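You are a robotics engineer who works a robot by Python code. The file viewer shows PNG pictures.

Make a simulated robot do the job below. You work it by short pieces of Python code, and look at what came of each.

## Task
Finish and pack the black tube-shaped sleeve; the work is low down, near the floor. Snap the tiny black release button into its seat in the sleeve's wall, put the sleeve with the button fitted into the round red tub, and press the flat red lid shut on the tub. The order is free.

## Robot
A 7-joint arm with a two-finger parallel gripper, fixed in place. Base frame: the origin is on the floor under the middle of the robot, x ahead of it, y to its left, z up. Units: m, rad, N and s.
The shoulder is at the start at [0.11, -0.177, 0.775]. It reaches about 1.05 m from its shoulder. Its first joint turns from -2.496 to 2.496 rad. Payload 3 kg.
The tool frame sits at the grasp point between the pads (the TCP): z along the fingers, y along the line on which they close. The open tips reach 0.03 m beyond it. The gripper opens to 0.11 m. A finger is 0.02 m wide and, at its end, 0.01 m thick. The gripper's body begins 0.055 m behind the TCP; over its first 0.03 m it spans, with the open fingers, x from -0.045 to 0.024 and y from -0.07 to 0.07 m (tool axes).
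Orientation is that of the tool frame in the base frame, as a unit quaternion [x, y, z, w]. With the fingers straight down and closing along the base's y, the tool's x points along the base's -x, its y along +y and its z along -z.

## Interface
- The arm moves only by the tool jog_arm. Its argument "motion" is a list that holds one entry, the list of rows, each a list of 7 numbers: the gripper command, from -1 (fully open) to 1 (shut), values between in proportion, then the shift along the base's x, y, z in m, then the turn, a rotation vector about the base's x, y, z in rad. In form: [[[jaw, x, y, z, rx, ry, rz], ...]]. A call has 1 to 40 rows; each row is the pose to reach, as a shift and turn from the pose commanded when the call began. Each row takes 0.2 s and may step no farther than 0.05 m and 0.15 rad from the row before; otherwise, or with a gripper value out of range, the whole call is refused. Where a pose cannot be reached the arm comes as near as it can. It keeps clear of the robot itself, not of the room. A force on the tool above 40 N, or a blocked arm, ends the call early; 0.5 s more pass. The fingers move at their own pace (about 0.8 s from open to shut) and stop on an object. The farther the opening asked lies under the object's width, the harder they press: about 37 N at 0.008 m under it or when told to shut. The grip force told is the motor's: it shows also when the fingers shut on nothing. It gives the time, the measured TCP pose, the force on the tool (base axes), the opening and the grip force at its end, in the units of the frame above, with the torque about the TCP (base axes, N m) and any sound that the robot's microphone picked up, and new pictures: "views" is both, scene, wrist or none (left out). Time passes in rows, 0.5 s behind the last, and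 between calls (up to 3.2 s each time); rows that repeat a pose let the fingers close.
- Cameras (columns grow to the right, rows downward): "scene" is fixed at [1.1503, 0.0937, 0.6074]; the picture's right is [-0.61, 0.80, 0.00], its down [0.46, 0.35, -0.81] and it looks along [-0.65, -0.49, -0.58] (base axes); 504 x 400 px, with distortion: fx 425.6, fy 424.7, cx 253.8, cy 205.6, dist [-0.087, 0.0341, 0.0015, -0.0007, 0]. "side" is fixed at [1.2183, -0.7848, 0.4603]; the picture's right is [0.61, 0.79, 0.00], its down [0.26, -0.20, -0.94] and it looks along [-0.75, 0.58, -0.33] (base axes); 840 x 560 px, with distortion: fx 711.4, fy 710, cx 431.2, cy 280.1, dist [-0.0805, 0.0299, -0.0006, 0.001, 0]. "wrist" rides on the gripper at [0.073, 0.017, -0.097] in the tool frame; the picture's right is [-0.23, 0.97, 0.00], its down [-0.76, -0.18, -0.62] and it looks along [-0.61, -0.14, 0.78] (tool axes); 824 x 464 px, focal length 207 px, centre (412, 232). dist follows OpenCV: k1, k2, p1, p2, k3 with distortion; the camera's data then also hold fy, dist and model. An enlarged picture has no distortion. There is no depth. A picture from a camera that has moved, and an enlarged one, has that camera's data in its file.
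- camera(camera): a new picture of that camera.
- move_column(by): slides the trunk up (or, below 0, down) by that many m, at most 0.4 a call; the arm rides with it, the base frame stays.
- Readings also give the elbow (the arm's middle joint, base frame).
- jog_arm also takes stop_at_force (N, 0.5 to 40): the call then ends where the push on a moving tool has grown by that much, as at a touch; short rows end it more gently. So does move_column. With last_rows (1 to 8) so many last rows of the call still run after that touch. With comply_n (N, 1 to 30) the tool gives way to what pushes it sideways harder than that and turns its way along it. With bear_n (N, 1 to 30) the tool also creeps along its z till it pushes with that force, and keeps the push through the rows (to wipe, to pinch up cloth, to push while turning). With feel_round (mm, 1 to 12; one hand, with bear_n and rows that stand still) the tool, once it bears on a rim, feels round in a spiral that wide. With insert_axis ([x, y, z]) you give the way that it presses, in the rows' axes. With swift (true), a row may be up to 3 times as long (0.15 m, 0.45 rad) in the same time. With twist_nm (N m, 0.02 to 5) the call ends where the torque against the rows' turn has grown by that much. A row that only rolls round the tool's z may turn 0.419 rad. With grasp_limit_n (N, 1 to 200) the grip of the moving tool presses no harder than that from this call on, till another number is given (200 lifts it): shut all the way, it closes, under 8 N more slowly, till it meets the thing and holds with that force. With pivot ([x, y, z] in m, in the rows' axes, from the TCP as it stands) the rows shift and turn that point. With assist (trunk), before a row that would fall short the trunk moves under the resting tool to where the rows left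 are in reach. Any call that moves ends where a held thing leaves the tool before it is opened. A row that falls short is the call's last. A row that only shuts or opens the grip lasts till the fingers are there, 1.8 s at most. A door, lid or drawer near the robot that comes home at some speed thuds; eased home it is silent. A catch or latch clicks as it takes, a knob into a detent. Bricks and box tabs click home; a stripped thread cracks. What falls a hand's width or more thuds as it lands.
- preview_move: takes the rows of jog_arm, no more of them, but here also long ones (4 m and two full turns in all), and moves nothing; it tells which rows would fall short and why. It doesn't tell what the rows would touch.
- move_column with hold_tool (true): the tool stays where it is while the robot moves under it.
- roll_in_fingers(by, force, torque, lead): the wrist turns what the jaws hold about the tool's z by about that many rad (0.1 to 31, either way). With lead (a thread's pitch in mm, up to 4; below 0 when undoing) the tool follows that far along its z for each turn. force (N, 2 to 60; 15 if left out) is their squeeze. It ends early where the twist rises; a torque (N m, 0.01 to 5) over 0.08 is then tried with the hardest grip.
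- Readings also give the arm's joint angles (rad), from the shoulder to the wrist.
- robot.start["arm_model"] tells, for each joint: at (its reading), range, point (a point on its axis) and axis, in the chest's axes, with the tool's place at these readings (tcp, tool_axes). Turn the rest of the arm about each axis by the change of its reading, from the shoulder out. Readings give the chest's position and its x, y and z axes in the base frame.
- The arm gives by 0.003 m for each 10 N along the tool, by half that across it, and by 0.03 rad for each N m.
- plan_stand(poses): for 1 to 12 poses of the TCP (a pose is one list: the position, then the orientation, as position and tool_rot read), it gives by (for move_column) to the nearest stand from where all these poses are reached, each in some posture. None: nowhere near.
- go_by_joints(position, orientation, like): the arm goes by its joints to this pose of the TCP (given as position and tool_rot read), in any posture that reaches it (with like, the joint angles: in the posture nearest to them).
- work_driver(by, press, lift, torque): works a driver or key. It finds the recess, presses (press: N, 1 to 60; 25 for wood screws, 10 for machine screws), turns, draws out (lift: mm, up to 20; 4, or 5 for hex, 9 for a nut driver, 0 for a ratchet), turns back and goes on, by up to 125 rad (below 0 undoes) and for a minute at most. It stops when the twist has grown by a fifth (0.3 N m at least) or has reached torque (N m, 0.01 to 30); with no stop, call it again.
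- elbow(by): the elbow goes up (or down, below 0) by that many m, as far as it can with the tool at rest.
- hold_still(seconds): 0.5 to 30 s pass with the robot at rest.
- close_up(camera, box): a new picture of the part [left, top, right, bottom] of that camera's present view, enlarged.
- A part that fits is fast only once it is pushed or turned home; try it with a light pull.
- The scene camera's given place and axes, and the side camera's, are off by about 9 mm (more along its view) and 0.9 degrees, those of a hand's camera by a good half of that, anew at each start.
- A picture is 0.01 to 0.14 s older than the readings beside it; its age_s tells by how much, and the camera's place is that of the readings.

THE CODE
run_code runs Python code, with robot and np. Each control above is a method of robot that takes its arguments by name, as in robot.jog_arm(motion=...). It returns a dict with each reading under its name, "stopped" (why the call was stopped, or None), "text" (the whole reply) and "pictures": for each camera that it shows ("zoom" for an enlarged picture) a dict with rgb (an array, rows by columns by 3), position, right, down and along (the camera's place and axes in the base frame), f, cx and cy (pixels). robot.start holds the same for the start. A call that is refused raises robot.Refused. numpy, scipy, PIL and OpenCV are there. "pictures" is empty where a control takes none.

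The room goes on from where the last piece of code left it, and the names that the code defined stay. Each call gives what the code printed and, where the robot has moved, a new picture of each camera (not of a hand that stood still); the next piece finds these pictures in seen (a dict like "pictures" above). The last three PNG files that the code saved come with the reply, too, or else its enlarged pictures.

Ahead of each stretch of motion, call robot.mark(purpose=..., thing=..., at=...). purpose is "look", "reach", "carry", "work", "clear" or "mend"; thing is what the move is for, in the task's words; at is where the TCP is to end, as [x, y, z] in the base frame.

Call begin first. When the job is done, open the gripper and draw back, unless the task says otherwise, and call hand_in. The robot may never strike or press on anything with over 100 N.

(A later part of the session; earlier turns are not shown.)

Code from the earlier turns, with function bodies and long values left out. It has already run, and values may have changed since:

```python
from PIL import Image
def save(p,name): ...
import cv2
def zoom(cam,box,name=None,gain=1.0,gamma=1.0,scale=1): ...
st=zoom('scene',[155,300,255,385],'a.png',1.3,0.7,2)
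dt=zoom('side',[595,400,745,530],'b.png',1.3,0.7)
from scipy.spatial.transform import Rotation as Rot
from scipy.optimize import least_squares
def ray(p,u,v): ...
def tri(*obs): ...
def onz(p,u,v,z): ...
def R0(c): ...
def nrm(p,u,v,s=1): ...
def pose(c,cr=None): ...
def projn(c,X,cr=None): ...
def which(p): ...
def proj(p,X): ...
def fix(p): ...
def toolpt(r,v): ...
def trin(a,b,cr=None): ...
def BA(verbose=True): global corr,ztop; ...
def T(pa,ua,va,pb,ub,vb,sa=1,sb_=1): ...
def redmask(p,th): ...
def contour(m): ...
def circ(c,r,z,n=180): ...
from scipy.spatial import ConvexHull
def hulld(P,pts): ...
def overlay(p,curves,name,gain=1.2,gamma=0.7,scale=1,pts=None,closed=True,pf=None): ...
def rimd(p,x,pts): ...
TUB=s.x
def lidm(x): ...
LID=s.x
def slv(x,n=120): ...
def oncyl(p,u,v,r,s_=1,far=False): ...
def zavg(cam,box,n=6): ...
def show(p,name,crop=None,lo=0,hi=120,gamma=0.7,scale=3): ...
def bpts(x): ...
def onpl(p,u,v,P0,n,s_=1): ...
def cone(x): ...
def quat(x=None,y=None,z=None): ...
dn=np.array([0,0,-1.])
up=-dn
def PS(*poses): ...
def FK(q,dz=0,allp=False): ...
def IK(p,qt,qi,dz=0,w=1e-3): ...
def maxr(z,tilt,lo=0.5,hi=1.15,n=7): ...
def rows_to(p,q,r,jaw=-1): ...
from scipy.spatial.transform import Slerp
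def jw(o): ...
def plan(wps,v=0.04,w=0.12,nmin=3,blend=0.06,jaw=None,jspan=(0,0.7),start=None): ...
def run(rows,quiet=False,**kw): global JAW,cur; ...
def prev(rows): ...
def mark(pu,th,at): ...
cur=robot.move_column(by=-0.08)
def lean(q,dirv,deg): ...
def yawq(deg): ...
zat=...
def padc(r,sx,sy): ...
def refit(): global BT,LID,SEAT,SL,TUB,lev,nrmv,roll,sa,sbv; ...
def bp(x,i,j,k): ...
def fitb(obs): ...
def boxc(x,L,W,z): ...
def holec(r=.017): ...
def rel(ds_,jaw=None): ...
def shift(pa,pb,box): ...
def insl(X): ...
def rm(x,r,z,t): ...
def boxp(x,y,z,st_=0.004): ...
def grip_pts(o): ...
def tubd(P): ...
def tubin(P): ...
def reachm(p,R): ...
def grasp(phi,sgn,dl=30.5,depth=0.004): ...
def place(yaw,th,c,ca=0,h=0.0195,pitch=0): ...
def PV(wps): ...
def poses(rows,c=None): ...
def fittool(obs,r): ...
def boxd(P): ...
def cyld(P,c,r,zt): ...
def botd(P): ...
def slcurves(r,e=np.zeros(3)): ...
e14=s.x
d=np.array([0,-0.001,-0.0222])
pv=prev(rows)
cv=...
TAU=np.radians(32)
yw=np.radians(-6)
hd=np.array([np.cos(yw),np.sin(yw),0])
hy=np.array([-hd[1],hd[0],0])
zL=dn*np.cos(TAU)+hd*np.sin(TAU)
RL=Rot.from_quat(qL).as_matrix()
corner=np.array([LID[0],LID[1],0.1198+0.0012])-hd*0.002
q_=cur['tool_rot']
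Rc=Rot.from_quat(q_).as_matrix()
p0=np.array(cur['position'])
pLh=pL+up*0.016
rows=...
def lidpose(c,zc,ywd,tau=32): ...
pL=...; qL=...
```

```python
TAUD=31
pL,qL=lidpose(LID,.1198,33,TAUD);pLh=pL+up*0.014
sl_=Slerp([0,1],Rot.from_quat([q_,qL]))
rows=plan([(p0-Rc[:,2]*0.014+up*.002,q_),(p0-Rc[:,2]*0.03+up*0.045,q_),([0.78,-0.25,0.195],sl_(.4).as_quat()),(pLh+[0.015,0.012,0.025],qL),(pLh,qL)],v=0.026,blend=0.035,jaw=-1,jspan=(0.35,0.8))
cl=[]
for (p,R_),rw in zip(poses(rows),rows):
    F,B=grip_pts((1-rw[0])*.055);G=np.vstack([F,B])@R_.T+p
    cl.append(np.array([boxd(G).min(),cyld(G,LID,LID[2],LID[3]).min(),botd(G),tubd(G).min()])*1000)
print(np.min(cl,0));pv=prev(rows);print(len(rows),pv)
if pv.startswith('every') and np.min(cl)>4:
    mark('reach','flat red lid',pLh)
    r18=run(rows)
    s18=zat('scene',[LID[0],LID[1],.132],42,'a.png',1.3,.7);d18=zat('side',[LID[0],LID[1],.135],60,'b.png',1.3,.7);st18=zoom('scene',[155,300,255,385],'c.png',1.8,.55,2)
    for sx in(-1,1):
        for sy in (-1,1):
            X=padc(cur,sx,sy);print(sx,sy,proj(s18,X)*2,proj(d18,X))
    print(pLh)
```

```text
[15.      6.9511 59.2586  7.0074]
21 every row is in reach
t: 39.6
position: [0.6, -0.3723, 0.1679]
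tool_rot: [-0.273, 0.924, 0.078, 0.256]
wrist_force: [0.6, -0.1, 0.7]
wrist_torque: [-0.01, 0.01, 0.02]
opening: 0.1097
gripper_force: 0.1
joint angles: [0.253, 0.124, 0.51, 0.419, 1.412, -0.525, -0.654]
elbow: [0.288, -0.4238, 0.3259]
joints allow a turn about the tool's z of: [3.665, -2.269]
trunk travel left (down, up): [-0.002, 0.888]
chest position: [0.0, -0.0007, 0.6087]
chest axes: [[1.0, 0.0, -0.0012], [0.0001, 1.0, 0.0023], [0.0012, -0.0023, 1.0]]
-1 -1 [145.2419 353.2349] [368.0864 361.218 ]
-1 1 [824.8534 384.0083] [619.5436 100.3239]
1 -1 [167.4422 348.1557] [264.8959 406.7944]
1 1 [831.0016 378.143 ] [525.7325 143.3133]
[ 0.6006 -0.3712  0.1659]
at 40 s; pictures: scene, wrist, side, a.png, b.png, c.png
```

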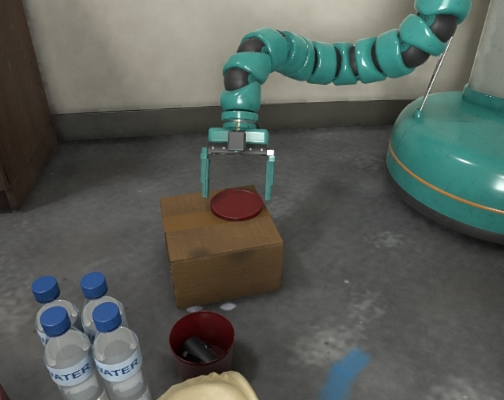

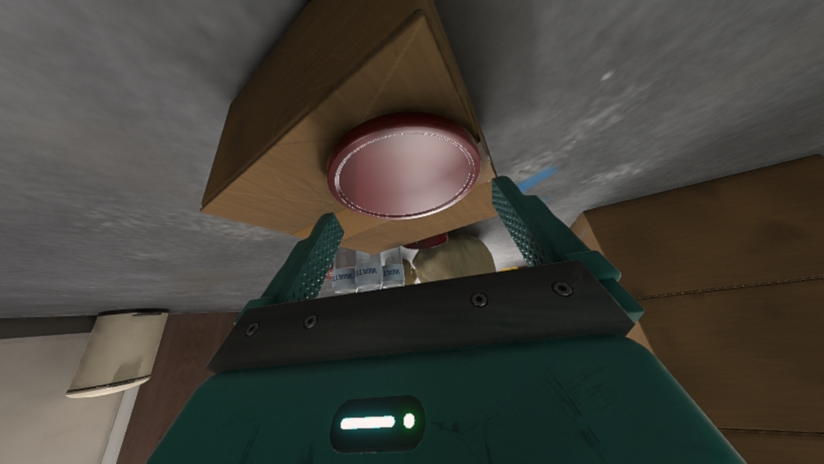

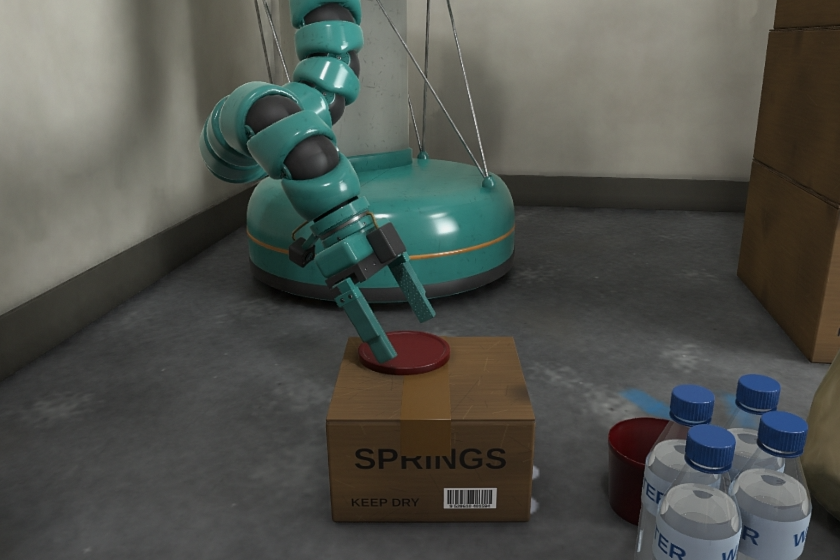

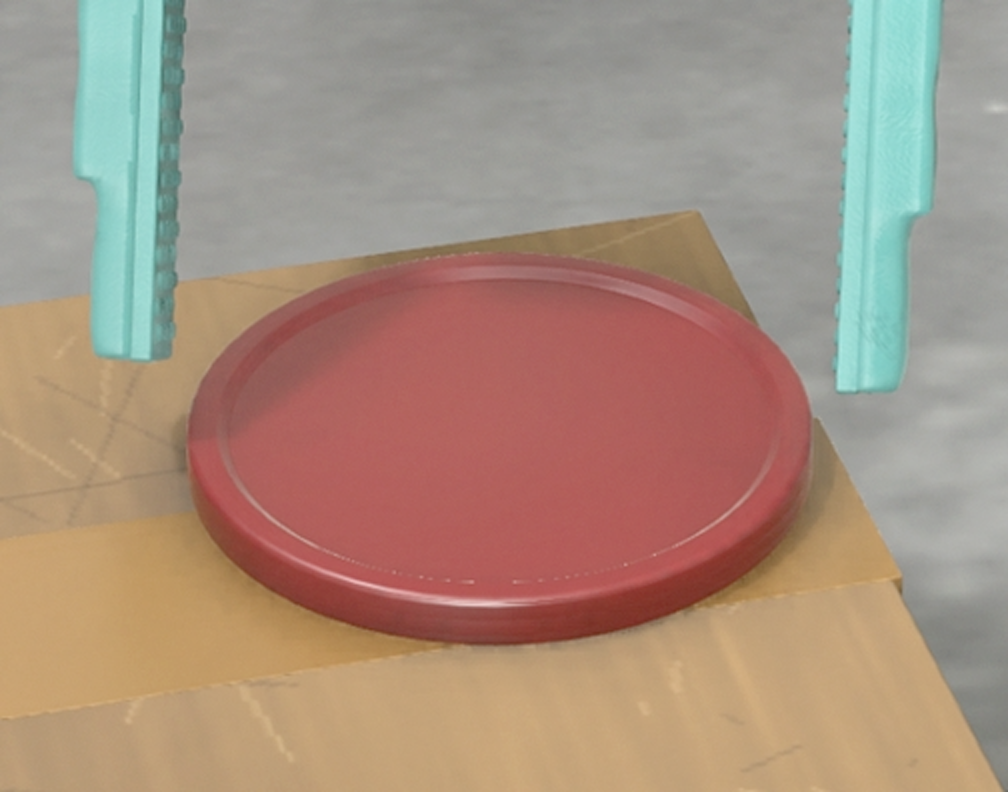

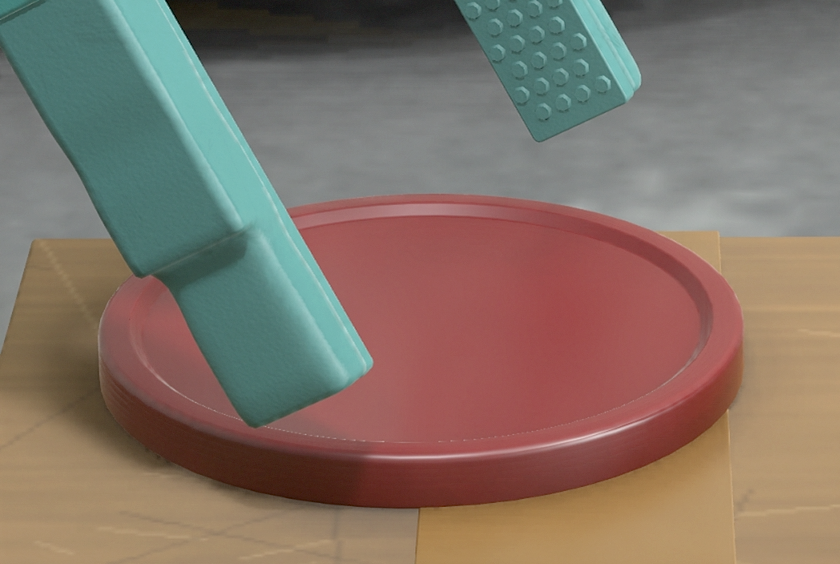

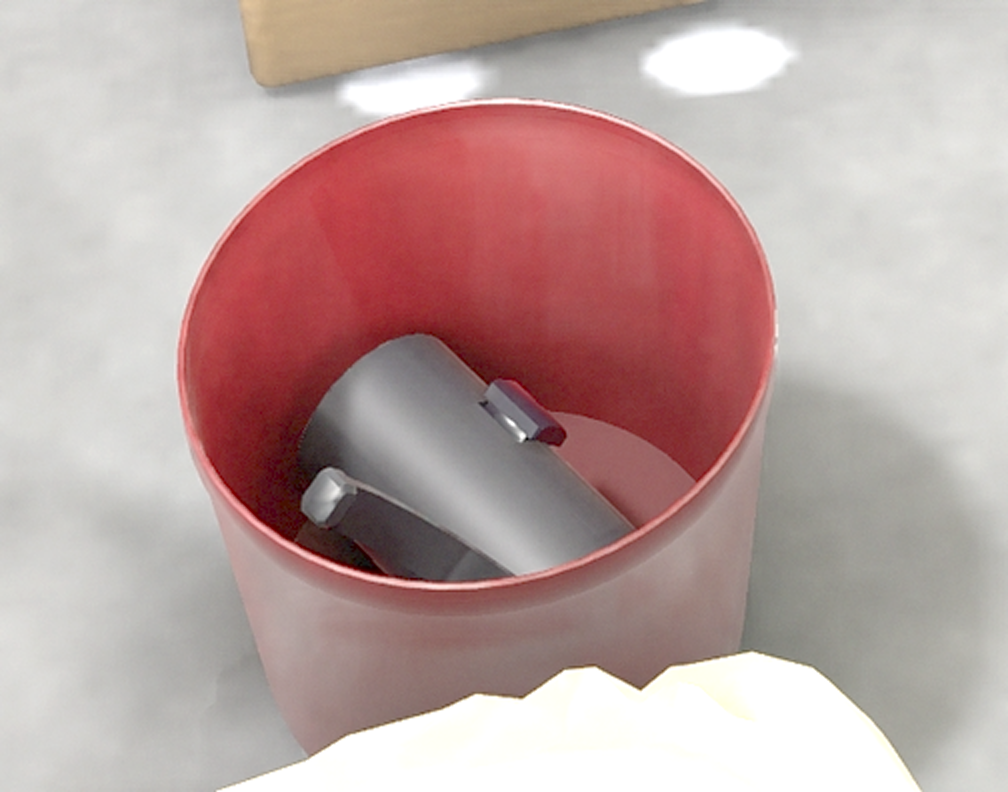

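```python
e18=fittool([(s18,(-1,-1),(150,361)),(s18,(1,-1),(170,358)),(s18,(-1,1),(838,393)),(d18,(-1,-1),(374,364)),(d18,(-1,1),(628,101)),(d18,(1,1),(537,143))],r18)
Rc=Rot.from_quat(cur['tool_rot']).as_matrix();print('y axis',Rc[:,1],'lean',np.degrees(np.arccos(-Rc[2,2])))
d=pL-(np.array(cur['position'])+e18)+up*0.0002;print(d)
lat=d*[1,1,0];v=d*[0,0,1]
rows=rel([lat*.6+v*.15,lat+v*.4,lat+v*.65,lat+v*.85,lat+v*.95,d]);pv=prev(rows);print(pv)
if pv.startswith('every'):
    mark('reach','flat red lid',pL)
    r19=run(rows,stop_at_force=4)
    s19=zat('scene',[LID[0],LID[1],.132],42,'a.png',1.3,.7);d19=zat('side',[LID[0],LID[1],.13],60,'b.png',1.3,.7);w19=zoom('wrist',[295,100,530,250],'c.png',1.3,.7)
    for sx in(-1,1):
        for sy in (-1,1):
            X=padc(cur,sx,sy);print(sx,sy,proj(s19,X)*2,proj(d19,X))
    print(pL)
```

```text
tool offset mm [ 0.2434  1.6789 -0.6967] [  4.   -0.1   8.1  -4.7 -11.6  -2.4   8.6  -1.6   0.5   2.8  -5.1   4.6]
y axis [-0.5445  0.8388  0.0044] lean 31.04647429688218
[ 0.0004 -0.0006 -0.0151]
every row is in reach
t: 41.1
position: [0.6014, -0.3732, 0.1521]
tool_rot: [-0.273, 0.924, 0.078, 0.256]
wrist_force: [0.3, 0.1, 0.0]
wrist_torque: [0.02, 0.01, -0.02]
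opening: 0.1097
gripper_force: 0.0
joint angles: [0.234, 0.117, 0.503, 0.408, 1.388, -0.515, -0.686]
elbow: [0.2879, -0.4191, 0.3186]
joints allow a turn about the tool's z of: [3.142, -2.269]
trunk travel left (down, up): [-0.002, 0.888]
chest position: [0.0, -0.0007, 0.6087]
chest axes: [[1.0, 0.0, -0.0012], [0.0, 1.0, 0.0023], [0.0012, -0.0023, 1.0]]
-1 -1 [141.4151 434.6295] [369.8526 433.5879]
-1 1 [813.8974 465.8857] [620.0673 162.0443]
1 -1 [163.4812 427.6914] [267.1173 477.7817]
1 1 [820.2426 458.1402] [526.6334 203.9317]
[ 0.6006 -0.3712  0.1519]
at 41 s; pictures: scene, wrist, side, a.png, b.png, c.png
```

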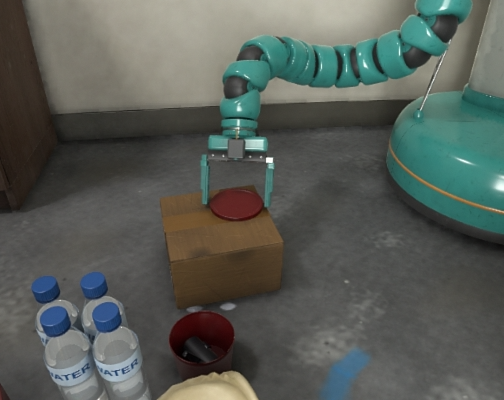

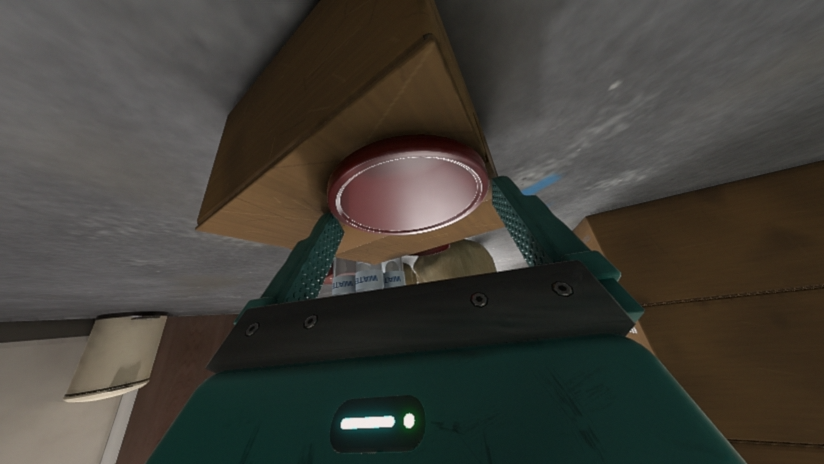

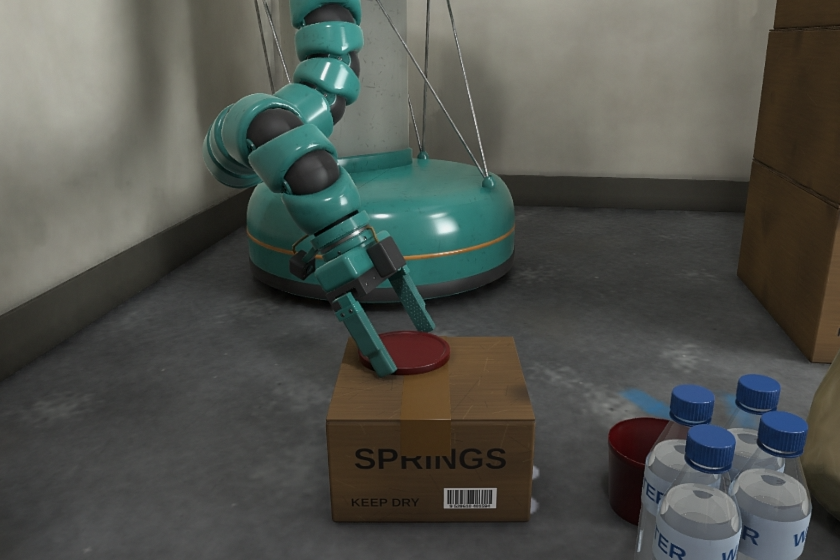

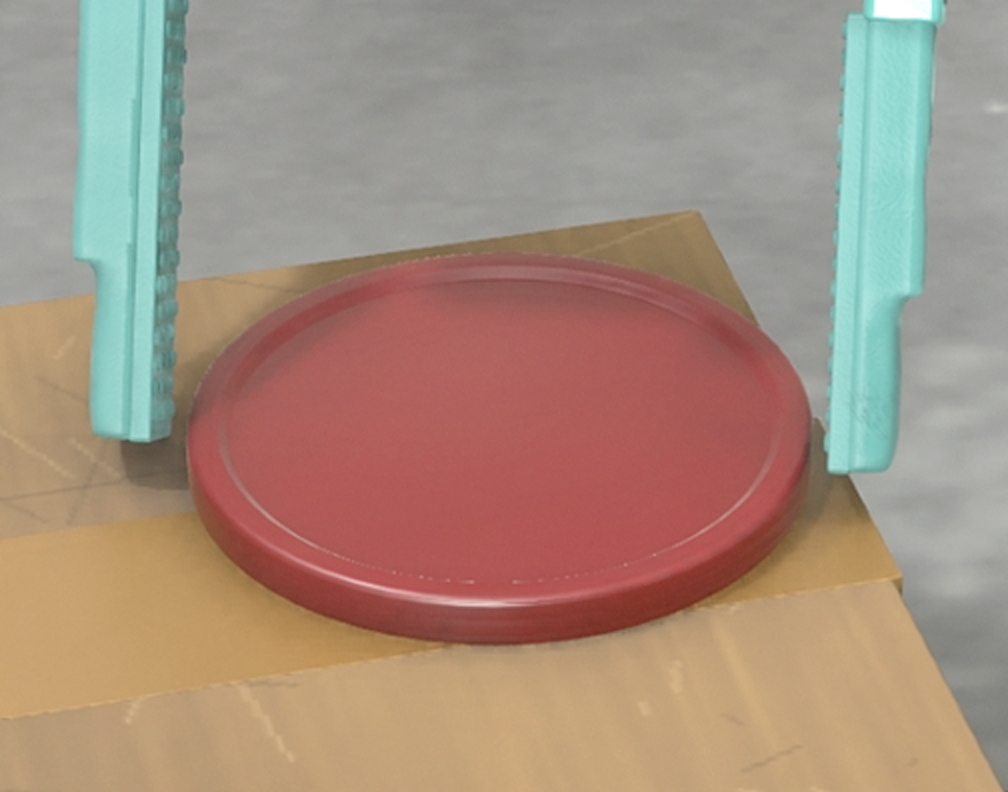

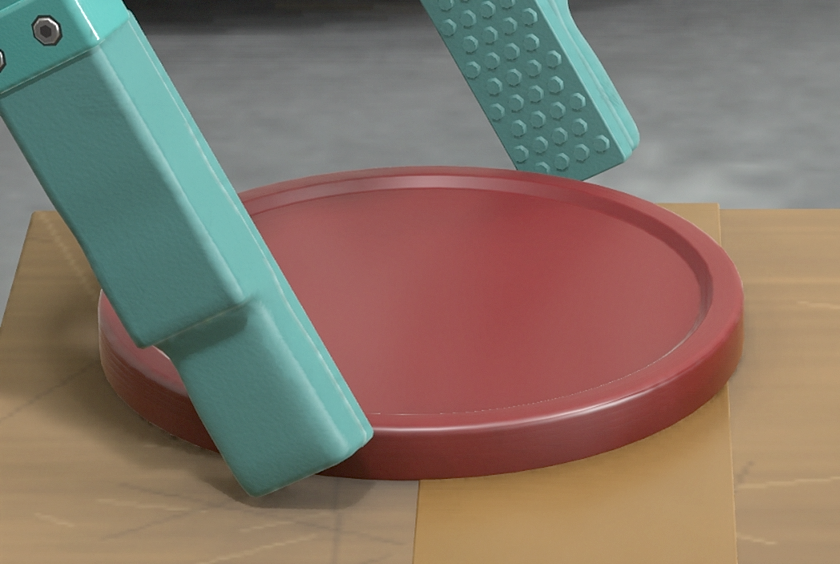

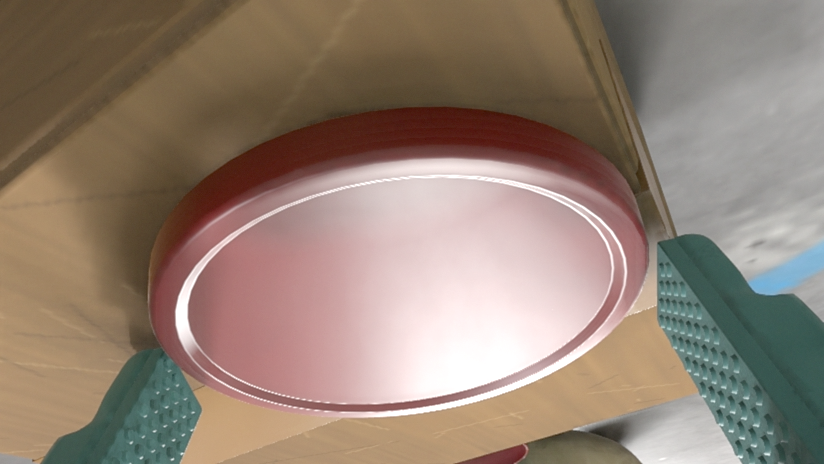

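```python
e19=fittool([(s19,(-1,-1),(149,441)),(s19,(1,-1),(168,436)),(s19,(-1,1),(829,473)),(d19,(-1,-1),(374,435)),(d19,(-1,1),(626,161))],r19)
mark('reach','flat red lid',pL)
r20=run([[1.0,0,0,0,0,0,0]],grasp_limit_n=25)
s20=zat('scene',[LID[0],LID[1],.132],42,'a.png',1.3,.7);d20=zat('side',[LID[0],LID[1],.13],60,'b.png',1.3,.7);w20=zoom('wrist',[295,100,530,250],'c.png',1.3,.7)
print(shift(d19,d20,(560,330,770,490)),shift(s19,s20,(130,270,380,335)))
```

```text
tool offset mm [-0.4895  1.5511 -0.8485] [  3.3  -0.4   9.   -4.6 -11.6  -1.8   5.2  -0.3  -0.9   5.3]
t: 42.1
position: [0.6015, -0.373, 0.1524]
tool_rot: [-0.277, 0.923, 0.078, 0.255]
wrist_force: [0.7, -0.9, 1.7]
mean force: [0.02, 0.0, 0.48]
wrist_torque: [0.09, 0.05, 0.01]
opening: 0.1033
gripper_force: 21.5
joint angles: [0.234, 0.117, 0.503, 0.408, 1.388, -0.515, -0.693]
elbow: [0.2879, -0.4191, 0.3186]
joints allow a turn about the tool's z of: [3.142, -2.269]
trunk travel left (down, up): [-0.002, 0.888]
chest position: [0.0, -0.0006, 0.6088]
chest axes: [[1.0, 0.0, -0.0011], [0.0, 1.0, 0.0022], [0.0011, -0.0022, 1.0]]
(array([ 0.4375, -1.5625]), 0.983) (array([-0.1875, -0.4375]), 0.992)
at 42 s; pictures: scene, wrist, side, a.png, b.png, c.png
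```

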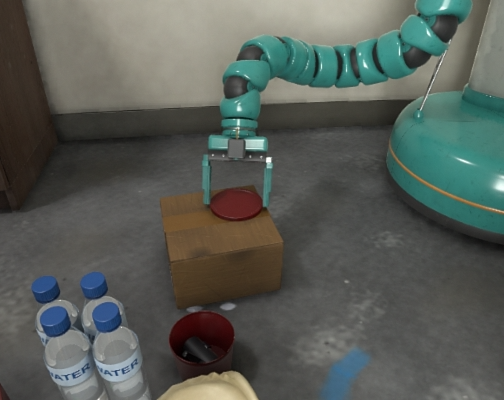

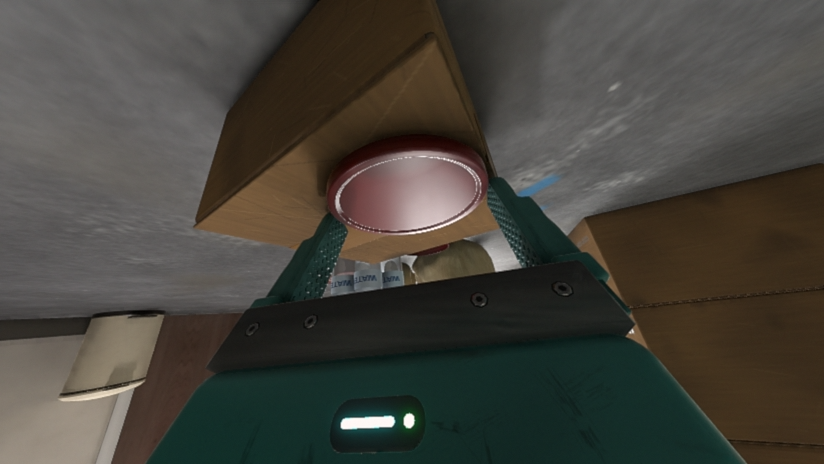

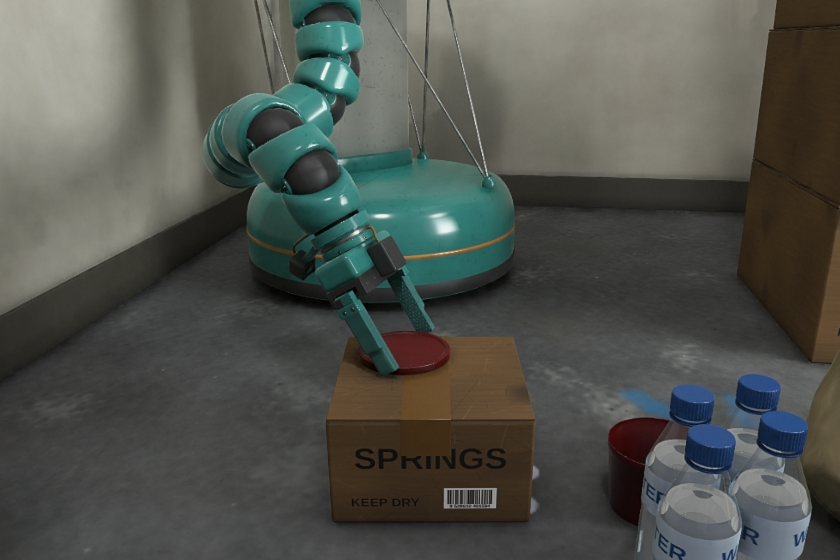

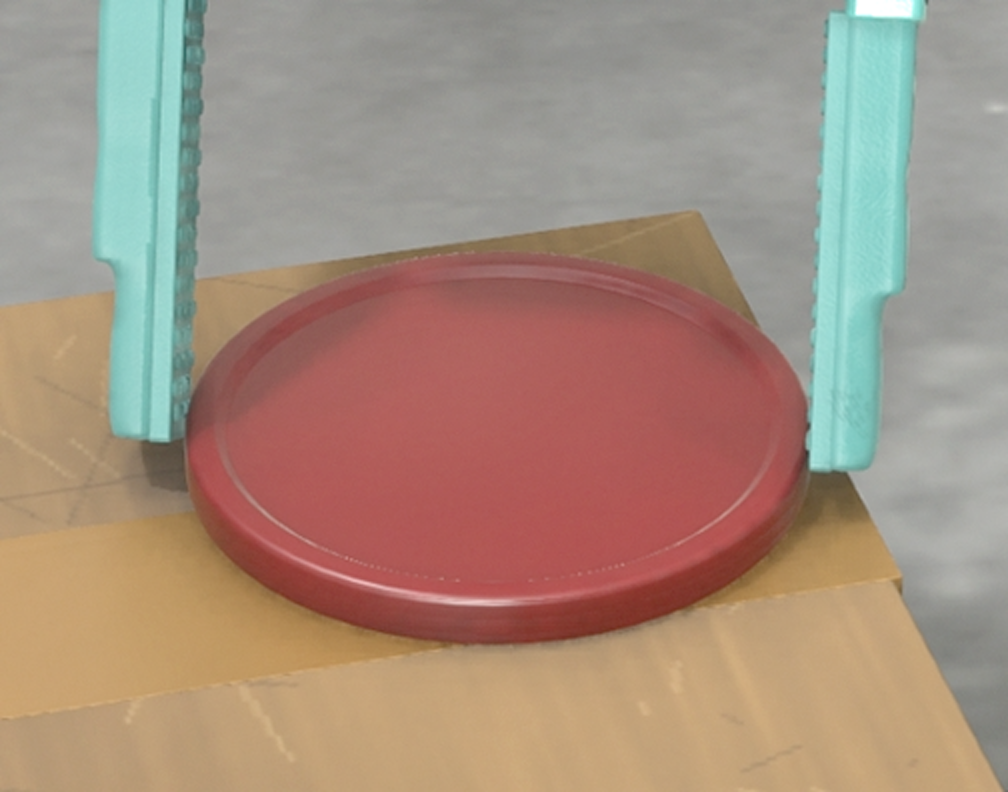

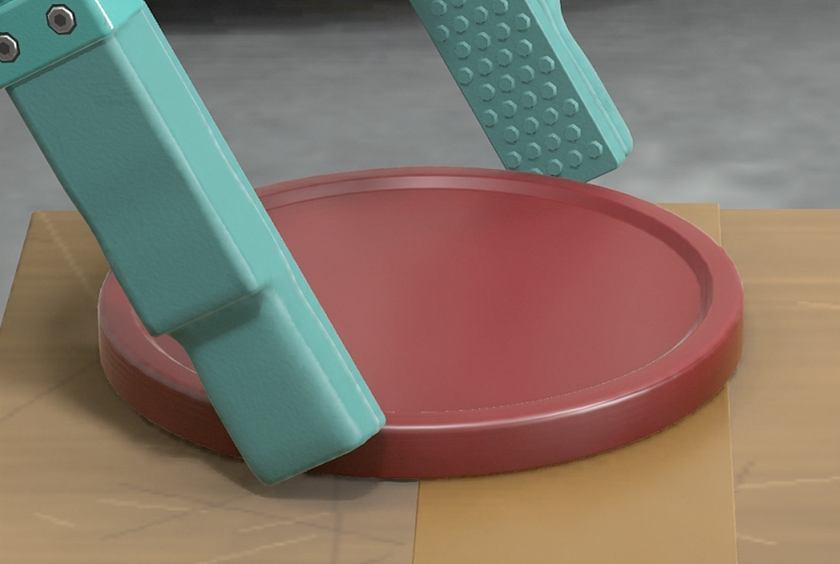

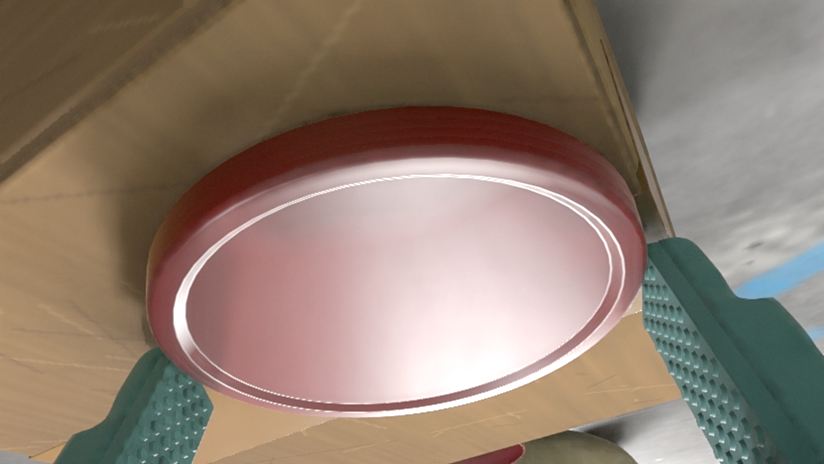

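```python
st20=zavg('scene',[155,300,255,385]);dt20=zavg('side',[595,400,745,530])
h1=shift(st,st20,(75,130,125,250));h2=shift(st,st20,(350,80,410,230));h3=shift(dt,dt20,(135,60,290,230));print(h1,h2,h3)
C=np.array([TUB[0],TUB[1],TUB[3]])
s=least_squares(lambda e:np.r_[proj(st,C+[*e,0])-proj(st,C)-(h1[0]+h2[0])/2,proj(dt,C+[*e,0])-proj(dt,C)-h3[0]],[0,0],x_scale=1e-3);print(s.x,s.fun)
TUB0=TUB.copy();TUB=TUB0+[*s.x,0,0];print(TUB)
overlay(st20,[circ(TUB,TUB[2],TUB[3])],'a.png',1.8,.55,2);overlay(dt20,[circ(TUB,TUB[2],TUB[3])],'b.png',1.8,.55,1)
p0=np.array(cur['position']);q_=cur['tool_rot'];Rz=Rot.from_rotvec(up*np.radians(-38))
offL=p0+e19-np.array([LID[0],LID[1],0.1198])
qE=(Rz*Rot.from_quat(q_)).as_quat();pE=np.array([TUB[0],TUB[1],TUB[3]+0.011])+Rz.apply(offL)-np.array([-0.001,0.003,0.001])
sl_=Slerp([0,1],Rot.from_quat([q_,qE]))
rows=plan([(p0+up*0.03,q_),([0.80,-0.245,0.182],sl_(.9).as_quat()),(pE+[-0.003,0,0.035],qE),(pE,qE)],v=0.024,blend=0.045)
Rc=Rot.from_quat(q_).as_matrix();LPt=(np.vstack([circ(LID,LID[2],0.1198),circ(LID,LID[2],LID[3])])-p0-e19)@Rc
F,B=grip_pts(0.1035)
for p,R_ in poses(rows):
    A=LPt@R_.T+p;G=np.vstack([F,B])@R_.T+p
    print(p,np.round(np.array([boxd(A).min(),boxd(G).min(),botd(np.vstack([A,G])),tubd(A).min()])*1000))
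print(len(rows),prev(rows))
```

```text
(array([-2.9375, -0.6875]), 0.997) (array([-3.0625, -1.1875]), 0.995) (array([-2.0625,  1.8125]), 0.997)
[ 0.0002 -0.0011] [ 0.0797 -0.2551  0.1378  0.1013]
[ 0.857  -0.2284  0.0493  0.0762]
[ 0.6016 -0.3729  0.1544] [  3.   3. 257. 189.]
[ 0.602  -0.3727  0.1602] [  8.   9. 257. 190.]
[ 0.6035 -0.3717  0.169 ] [ 17.  18. 255. 191.]
[ 0.6086 -0.3684  0.1777] [ 26.  27. 250. 188.]
[ 0.6211 -0.3604  0.1818] [ 30.  31. 236. 176.]
[ 0.6396 -0.3485  0.1823] [ 31.  31. 217. 157.]
[ 0.6589 -0.336   0.1823] [ 31.  31. 197. 137.]
[ 0.6782 -0.3235  0.1822] [ 30.  31. 178. 118.]
[ 0.6976 -0.311   0.1822] [ 30.  31. 159. 102.]
[ 0.7169 -0.2986  0.1822] [ 30.  31. 141.  88.]
[ 0.7363 -0.2861  0.1821] [ 30.  31. 124.  78.]
[ 0.7556 -0.2736  0.1821] [ 30.  31. 108.  74.]
[ 0.775  -0.2612  0.1819] [32. 34. 94. 74.]
[ 0.7943 -0.2497  0.1802] [41. 43. 82. 72.]
[ 0.8133 -0.2414  0.1729] [52. 53. 67. 65.]
[ 0.831  -0.2357  0.1614] [63. 60. 51. 53.]
[ 0.8422 -0.2324  0.1488] [72. 63. 41. 41.]
[ 0.8467 -0.2314  0.1362] [75. 62. 37. 28.]
[ 0.8483 -0.2311  0.1262] [76. 56. 35. 18.]
[ 0.8491 -0.231   0.12  ] [77. 52. 35. 12.]
[ 0.8493 -0.231   0.1179] [77. 51. 35. 10.]
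21 every row is in reach
at 42 s; pictures: scene, wrist, side, a.png, b.png
```

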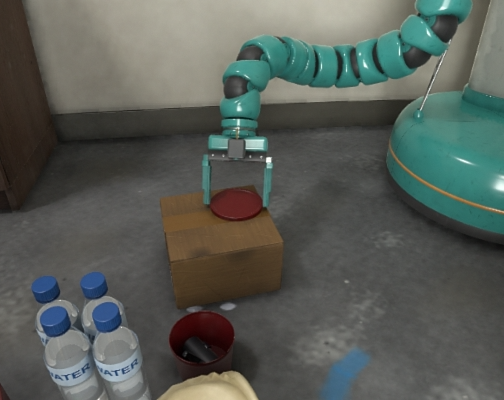

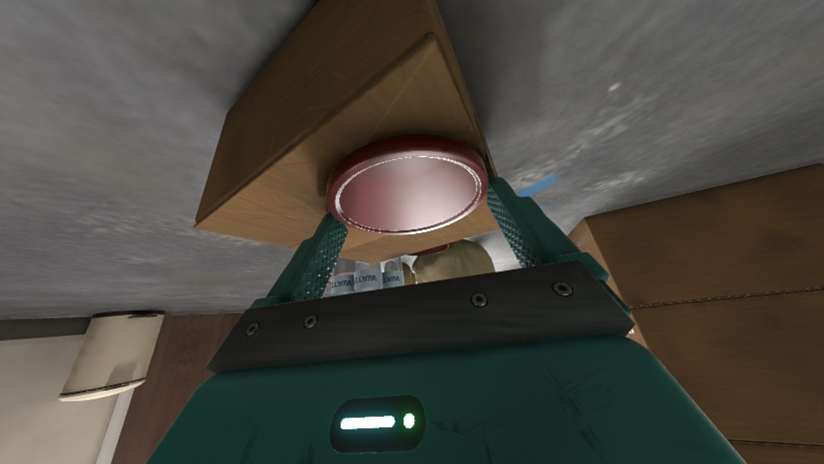

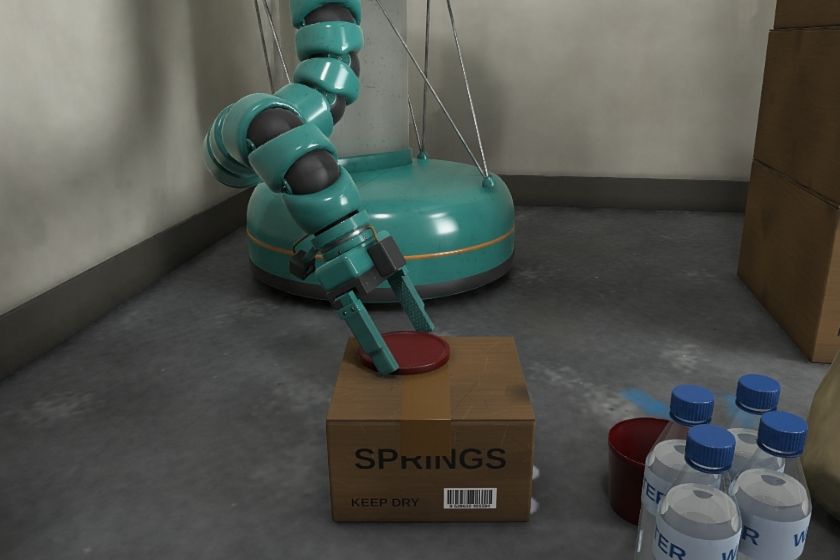

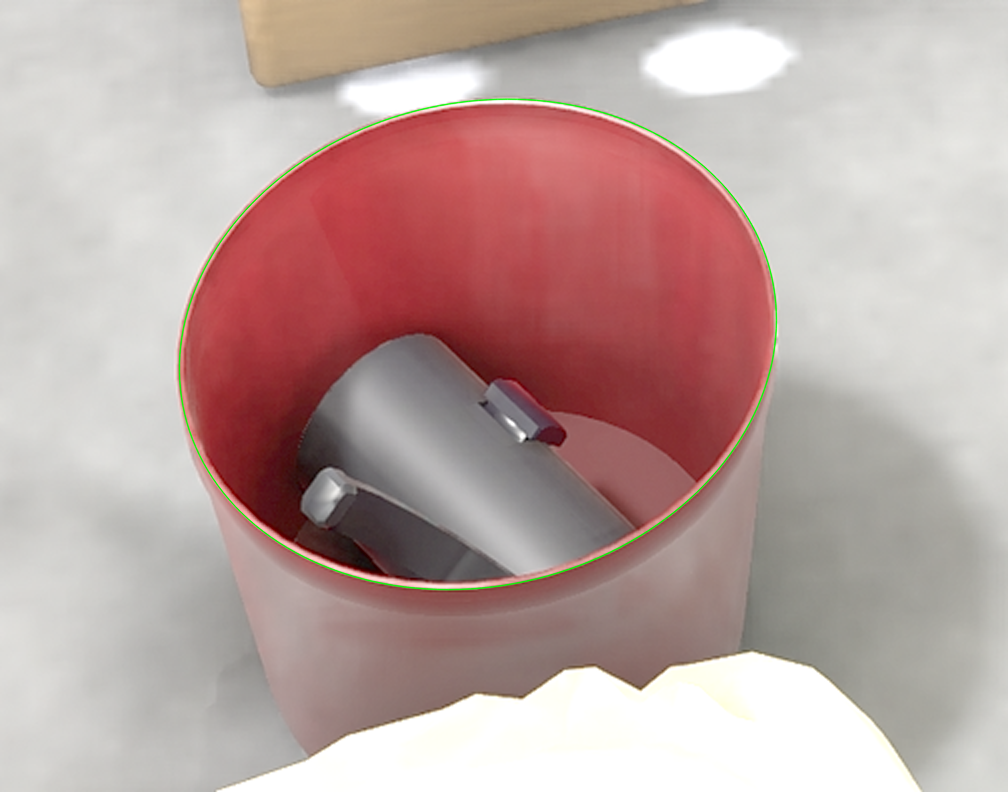

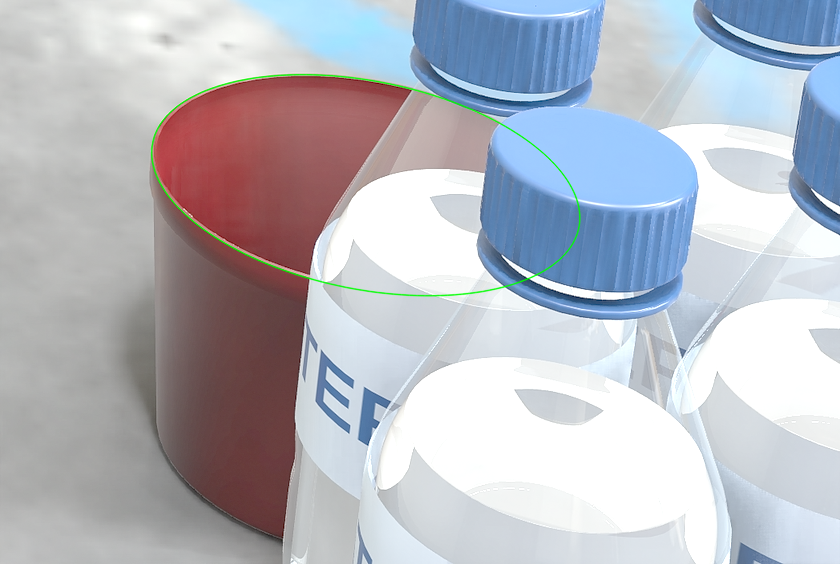

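```python
mark('carry','flat red lid',pE)
r21=run(rows)
s21=zoom('scene',[155,295,255,380]);d21=zoom('side',[585,385,735,500]);w21=zoom('wrist',[295,100,530,250]);w21b=zoom('wrist',[270,40,560,250],'c.png',1.6,.6)
def lidcurves(r,e=np.zeros(3)):
    A=LPt@Rot.from_quat(r['tool_rot']).as_matrix().T+r['position']+e;return [A[:180],A[180:]]
overlay(s21,lidcurves(cur),'a.png',1.6,.6,2);overlay(d21,lidcurves(cur),'b.png',1.6,.6,1)
print(shift(w20,w21,(250,130,560,215)),shift(w20,w21,(250,370,520,425)),lidcurves(cur)[0].mean(0))
```

```text
t: 46.6
position: [0.8486, -0.2304, 0.1163]
tool_rot: [0.039, 0.962, -0.009, 0.269]
wrist_force: [0.4, 0.0, 0.2]
wrist_torque: [-0.01, 0.0, 0.02]
opening: 0.1033
gripper_force: 21.6
joint angles: [-0.482, 0.365, 0.356, 0.056, 0.4, -0.297, -0.173]
elbow: [0.5239, -0.1782, 0.3726]
joints allow a turn about the tool's z of: [3.316, -2.967]
trunk travel left (down, up): [-0.002, 0.888]
chest position: [0.0015, -0.0009, 0.6108]
chest axes: [[1.0, 0.0001, -0.0023], [-0.0001, 1.0, 0.0013], [0.0023, -0.0013, 1.0]]
(array([-14.5625,  -3.3125]), 0.906) (array([25.3125, 25.3125]), 0.023) [ 0.8575 -0.2307  0.0846]
at 47 s; pictures: scene, wrist, side, c.png, a.png, b.png
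```

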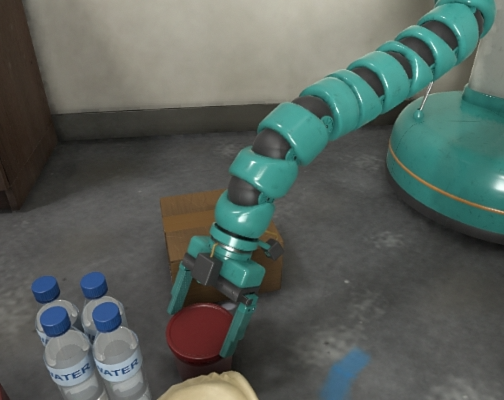

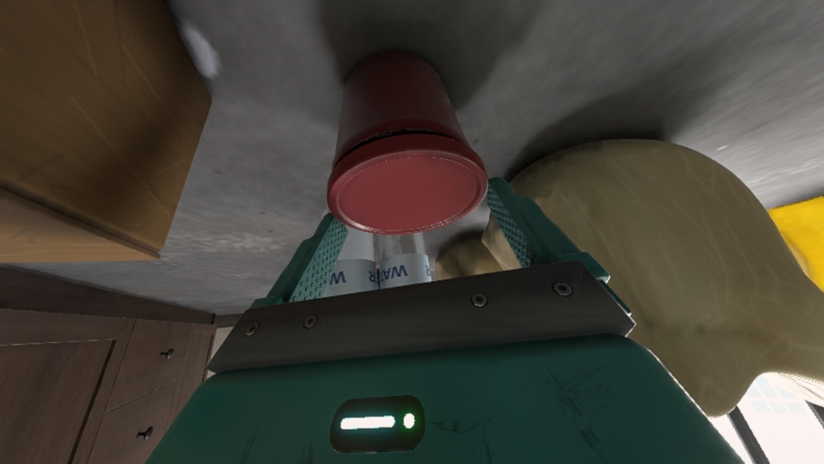

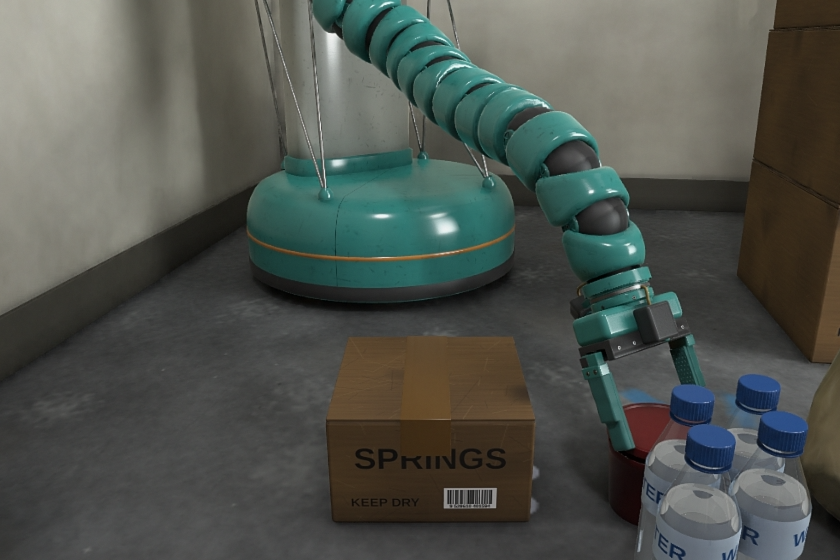

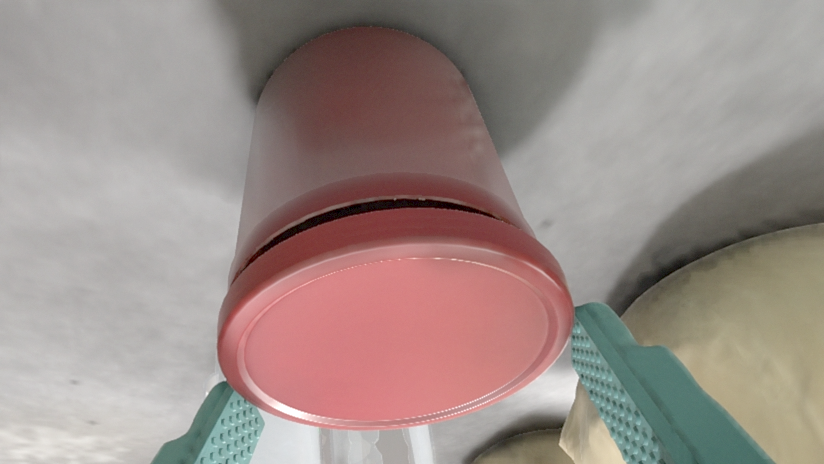

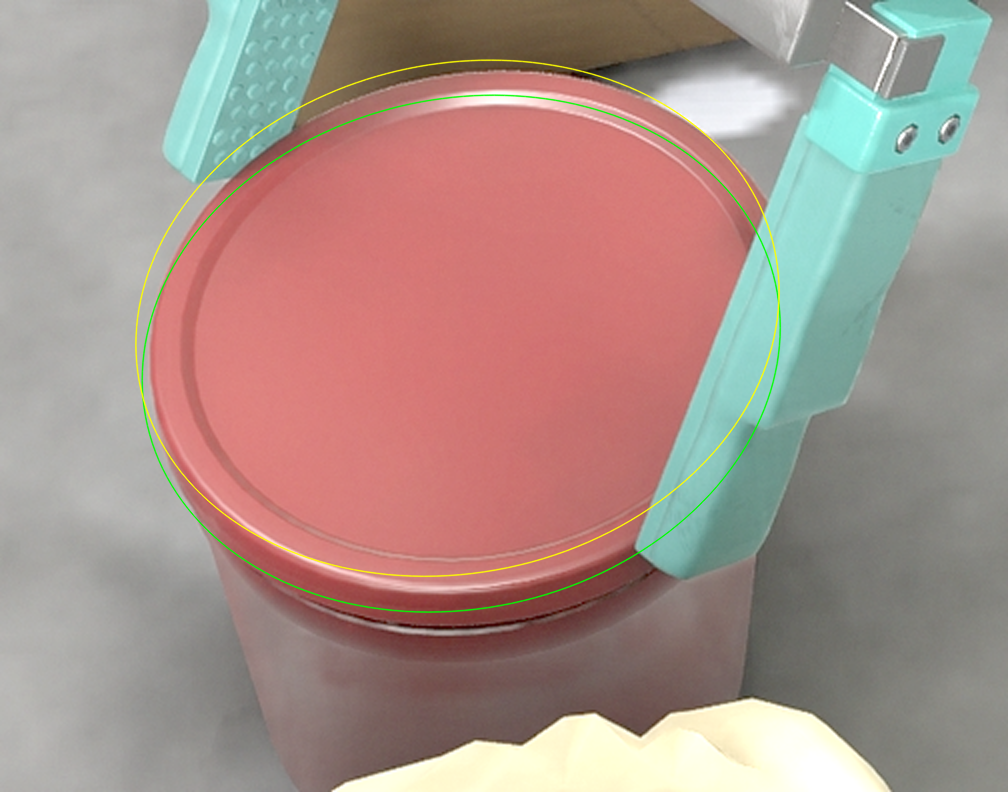

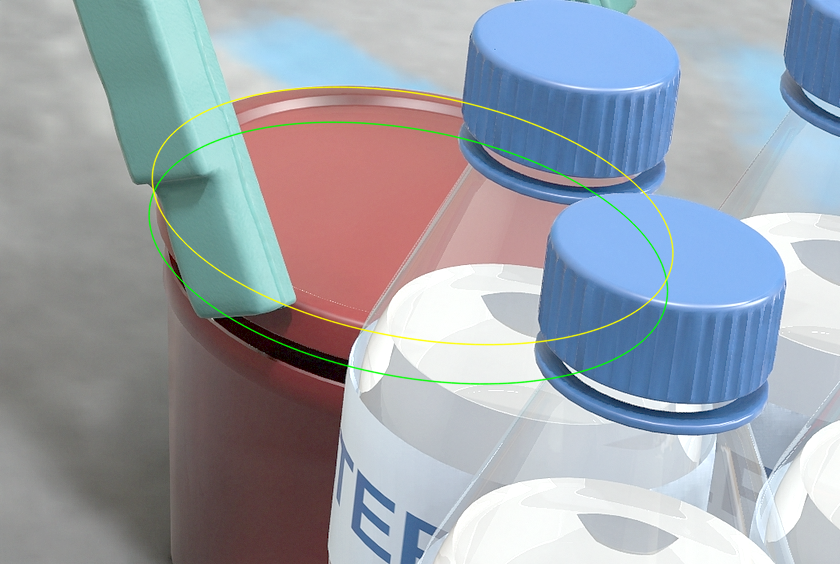

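```python
from scipy.ndimage import map_coordinates
HL=LID[3]-ztop;RLd=LID[2]
LM=np.vstack([circ([0,0],RLd-0.0005,0.0003),circ([0,0],RLd,0.001),circ([0,0],RLd,HL-0.0015),circ([0,0],RLd-0.0005,HL-0.0005),circ([0,0],RLd-0.0015,HL)])
def lidat(x): return Rot.from_rotvec([x[3],x[4],0]).apply(LM)+x[:3]
def snap(p,pts,P,w=3):
    im=cv2.GaussianBlur(np.asarray(p['rgb'],np.float32),(0,0),0.8);h=ConvexHull(P).equations;out=[]
    for q in pts:
        n=h[np.argmax(h[:,:2]@q+h[:,2]),:2];t=np.array([-n[1],n[0]]);u=np.arange(-w,w+.01,.1)
        pr=np.mean([[map_coordinates(im[...,c],((q+k*t+np.outer(u,n))[:,::-1]-.5).T,order=3) for c in range(3)] for k in (-3,-1.5,0,1.5,3)],0)
        g=np.linalg.norm(np.gradient(pr,axis=1),axis=0);out.append(q+n*u[np.argmax(g)])
    return np.array(out)
def fitlid(ps,a,pd_,b,x0):
    for it in range(2):
        a2=snap(ps,a,proj(ps,lidat(x0)),2);b2=snap(pd_,b,proj(pd_,lidat(x0)),3)
        f=lambda x:np.r_[hulld(proj(ps,lidat(x)),a2)*1.5,hulld(proj(pd_,lidat(x)),b2)]
        s=least_squares(f,x0,x_scale=1e-3,loss='soft_l1');x0=s.x
    s3=least_squares(lambda x:f(np.r_[x,0,0]),x0[:3],x_scale=1e-3,loss='soft_l1')
    ref=[TUB[0],TUB[1],TUB[3]]
    print('free',(s.x[:3]-ref)*1000,np.degrees(s.x[3:]),np.std(s.fun),'level',(s3.x-ref)*1000,np.std(s3.fun));return s.x,a2,b2
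a=np.array([(150,350),(165,275),(205,205),(330,107),(420,79),(510,70),(600,84),(700,135),(760,200),(165,460),(300,597),(380,622),(450,627),(550,611),(640,572)])/2
b=np.array([(240,101),(300,89),(370,86),(450,95),(156,205),(160,240),(250,322),(300,346),(340,360)],float)
x21,a2,b2=fitlid(s21,a,d21,b,np.array([.857,-.228,.084,0,0]))
overlay(s21,[lidat(x21)[180:360],lidat(x21)[540:720],circ(TUB,TUB[2],TUB[3])],'a.png',1.6,.6,2,pts=a2);overlay(d21,[lidat(x21)[180:360],lidat(x21)[540:720],circ(TUB,TUB[2],TUB[3])],'b.png',1.6,.6,1,pts=b2)
im=np.dstack([np.asarray(w20['rgb'])[...,0],np.asarray(w21['rgb'])[...,0],np.asarray(w21['rgb'])[...,0]]);Image.fromarray((np.clip(im/255*1.5,0,1)**.7*255).astype(np.uint8)).save('c.png')
print(np.degrees((Rot.from_quat(cur['tool_rot'])*Rot.from_quat(qE).inv()).as_rotvec()))
```

```text
free [0.3113 0.3892 7.1537] [-0.6356  1.4747] 1.2689232674727517 level [0.208  0.3518 7.6844] 2.3378223369287783
[ 0.0302 -0.3048 -0.0383]
at 47 s; pictures: a.png, b.png, c.png
```

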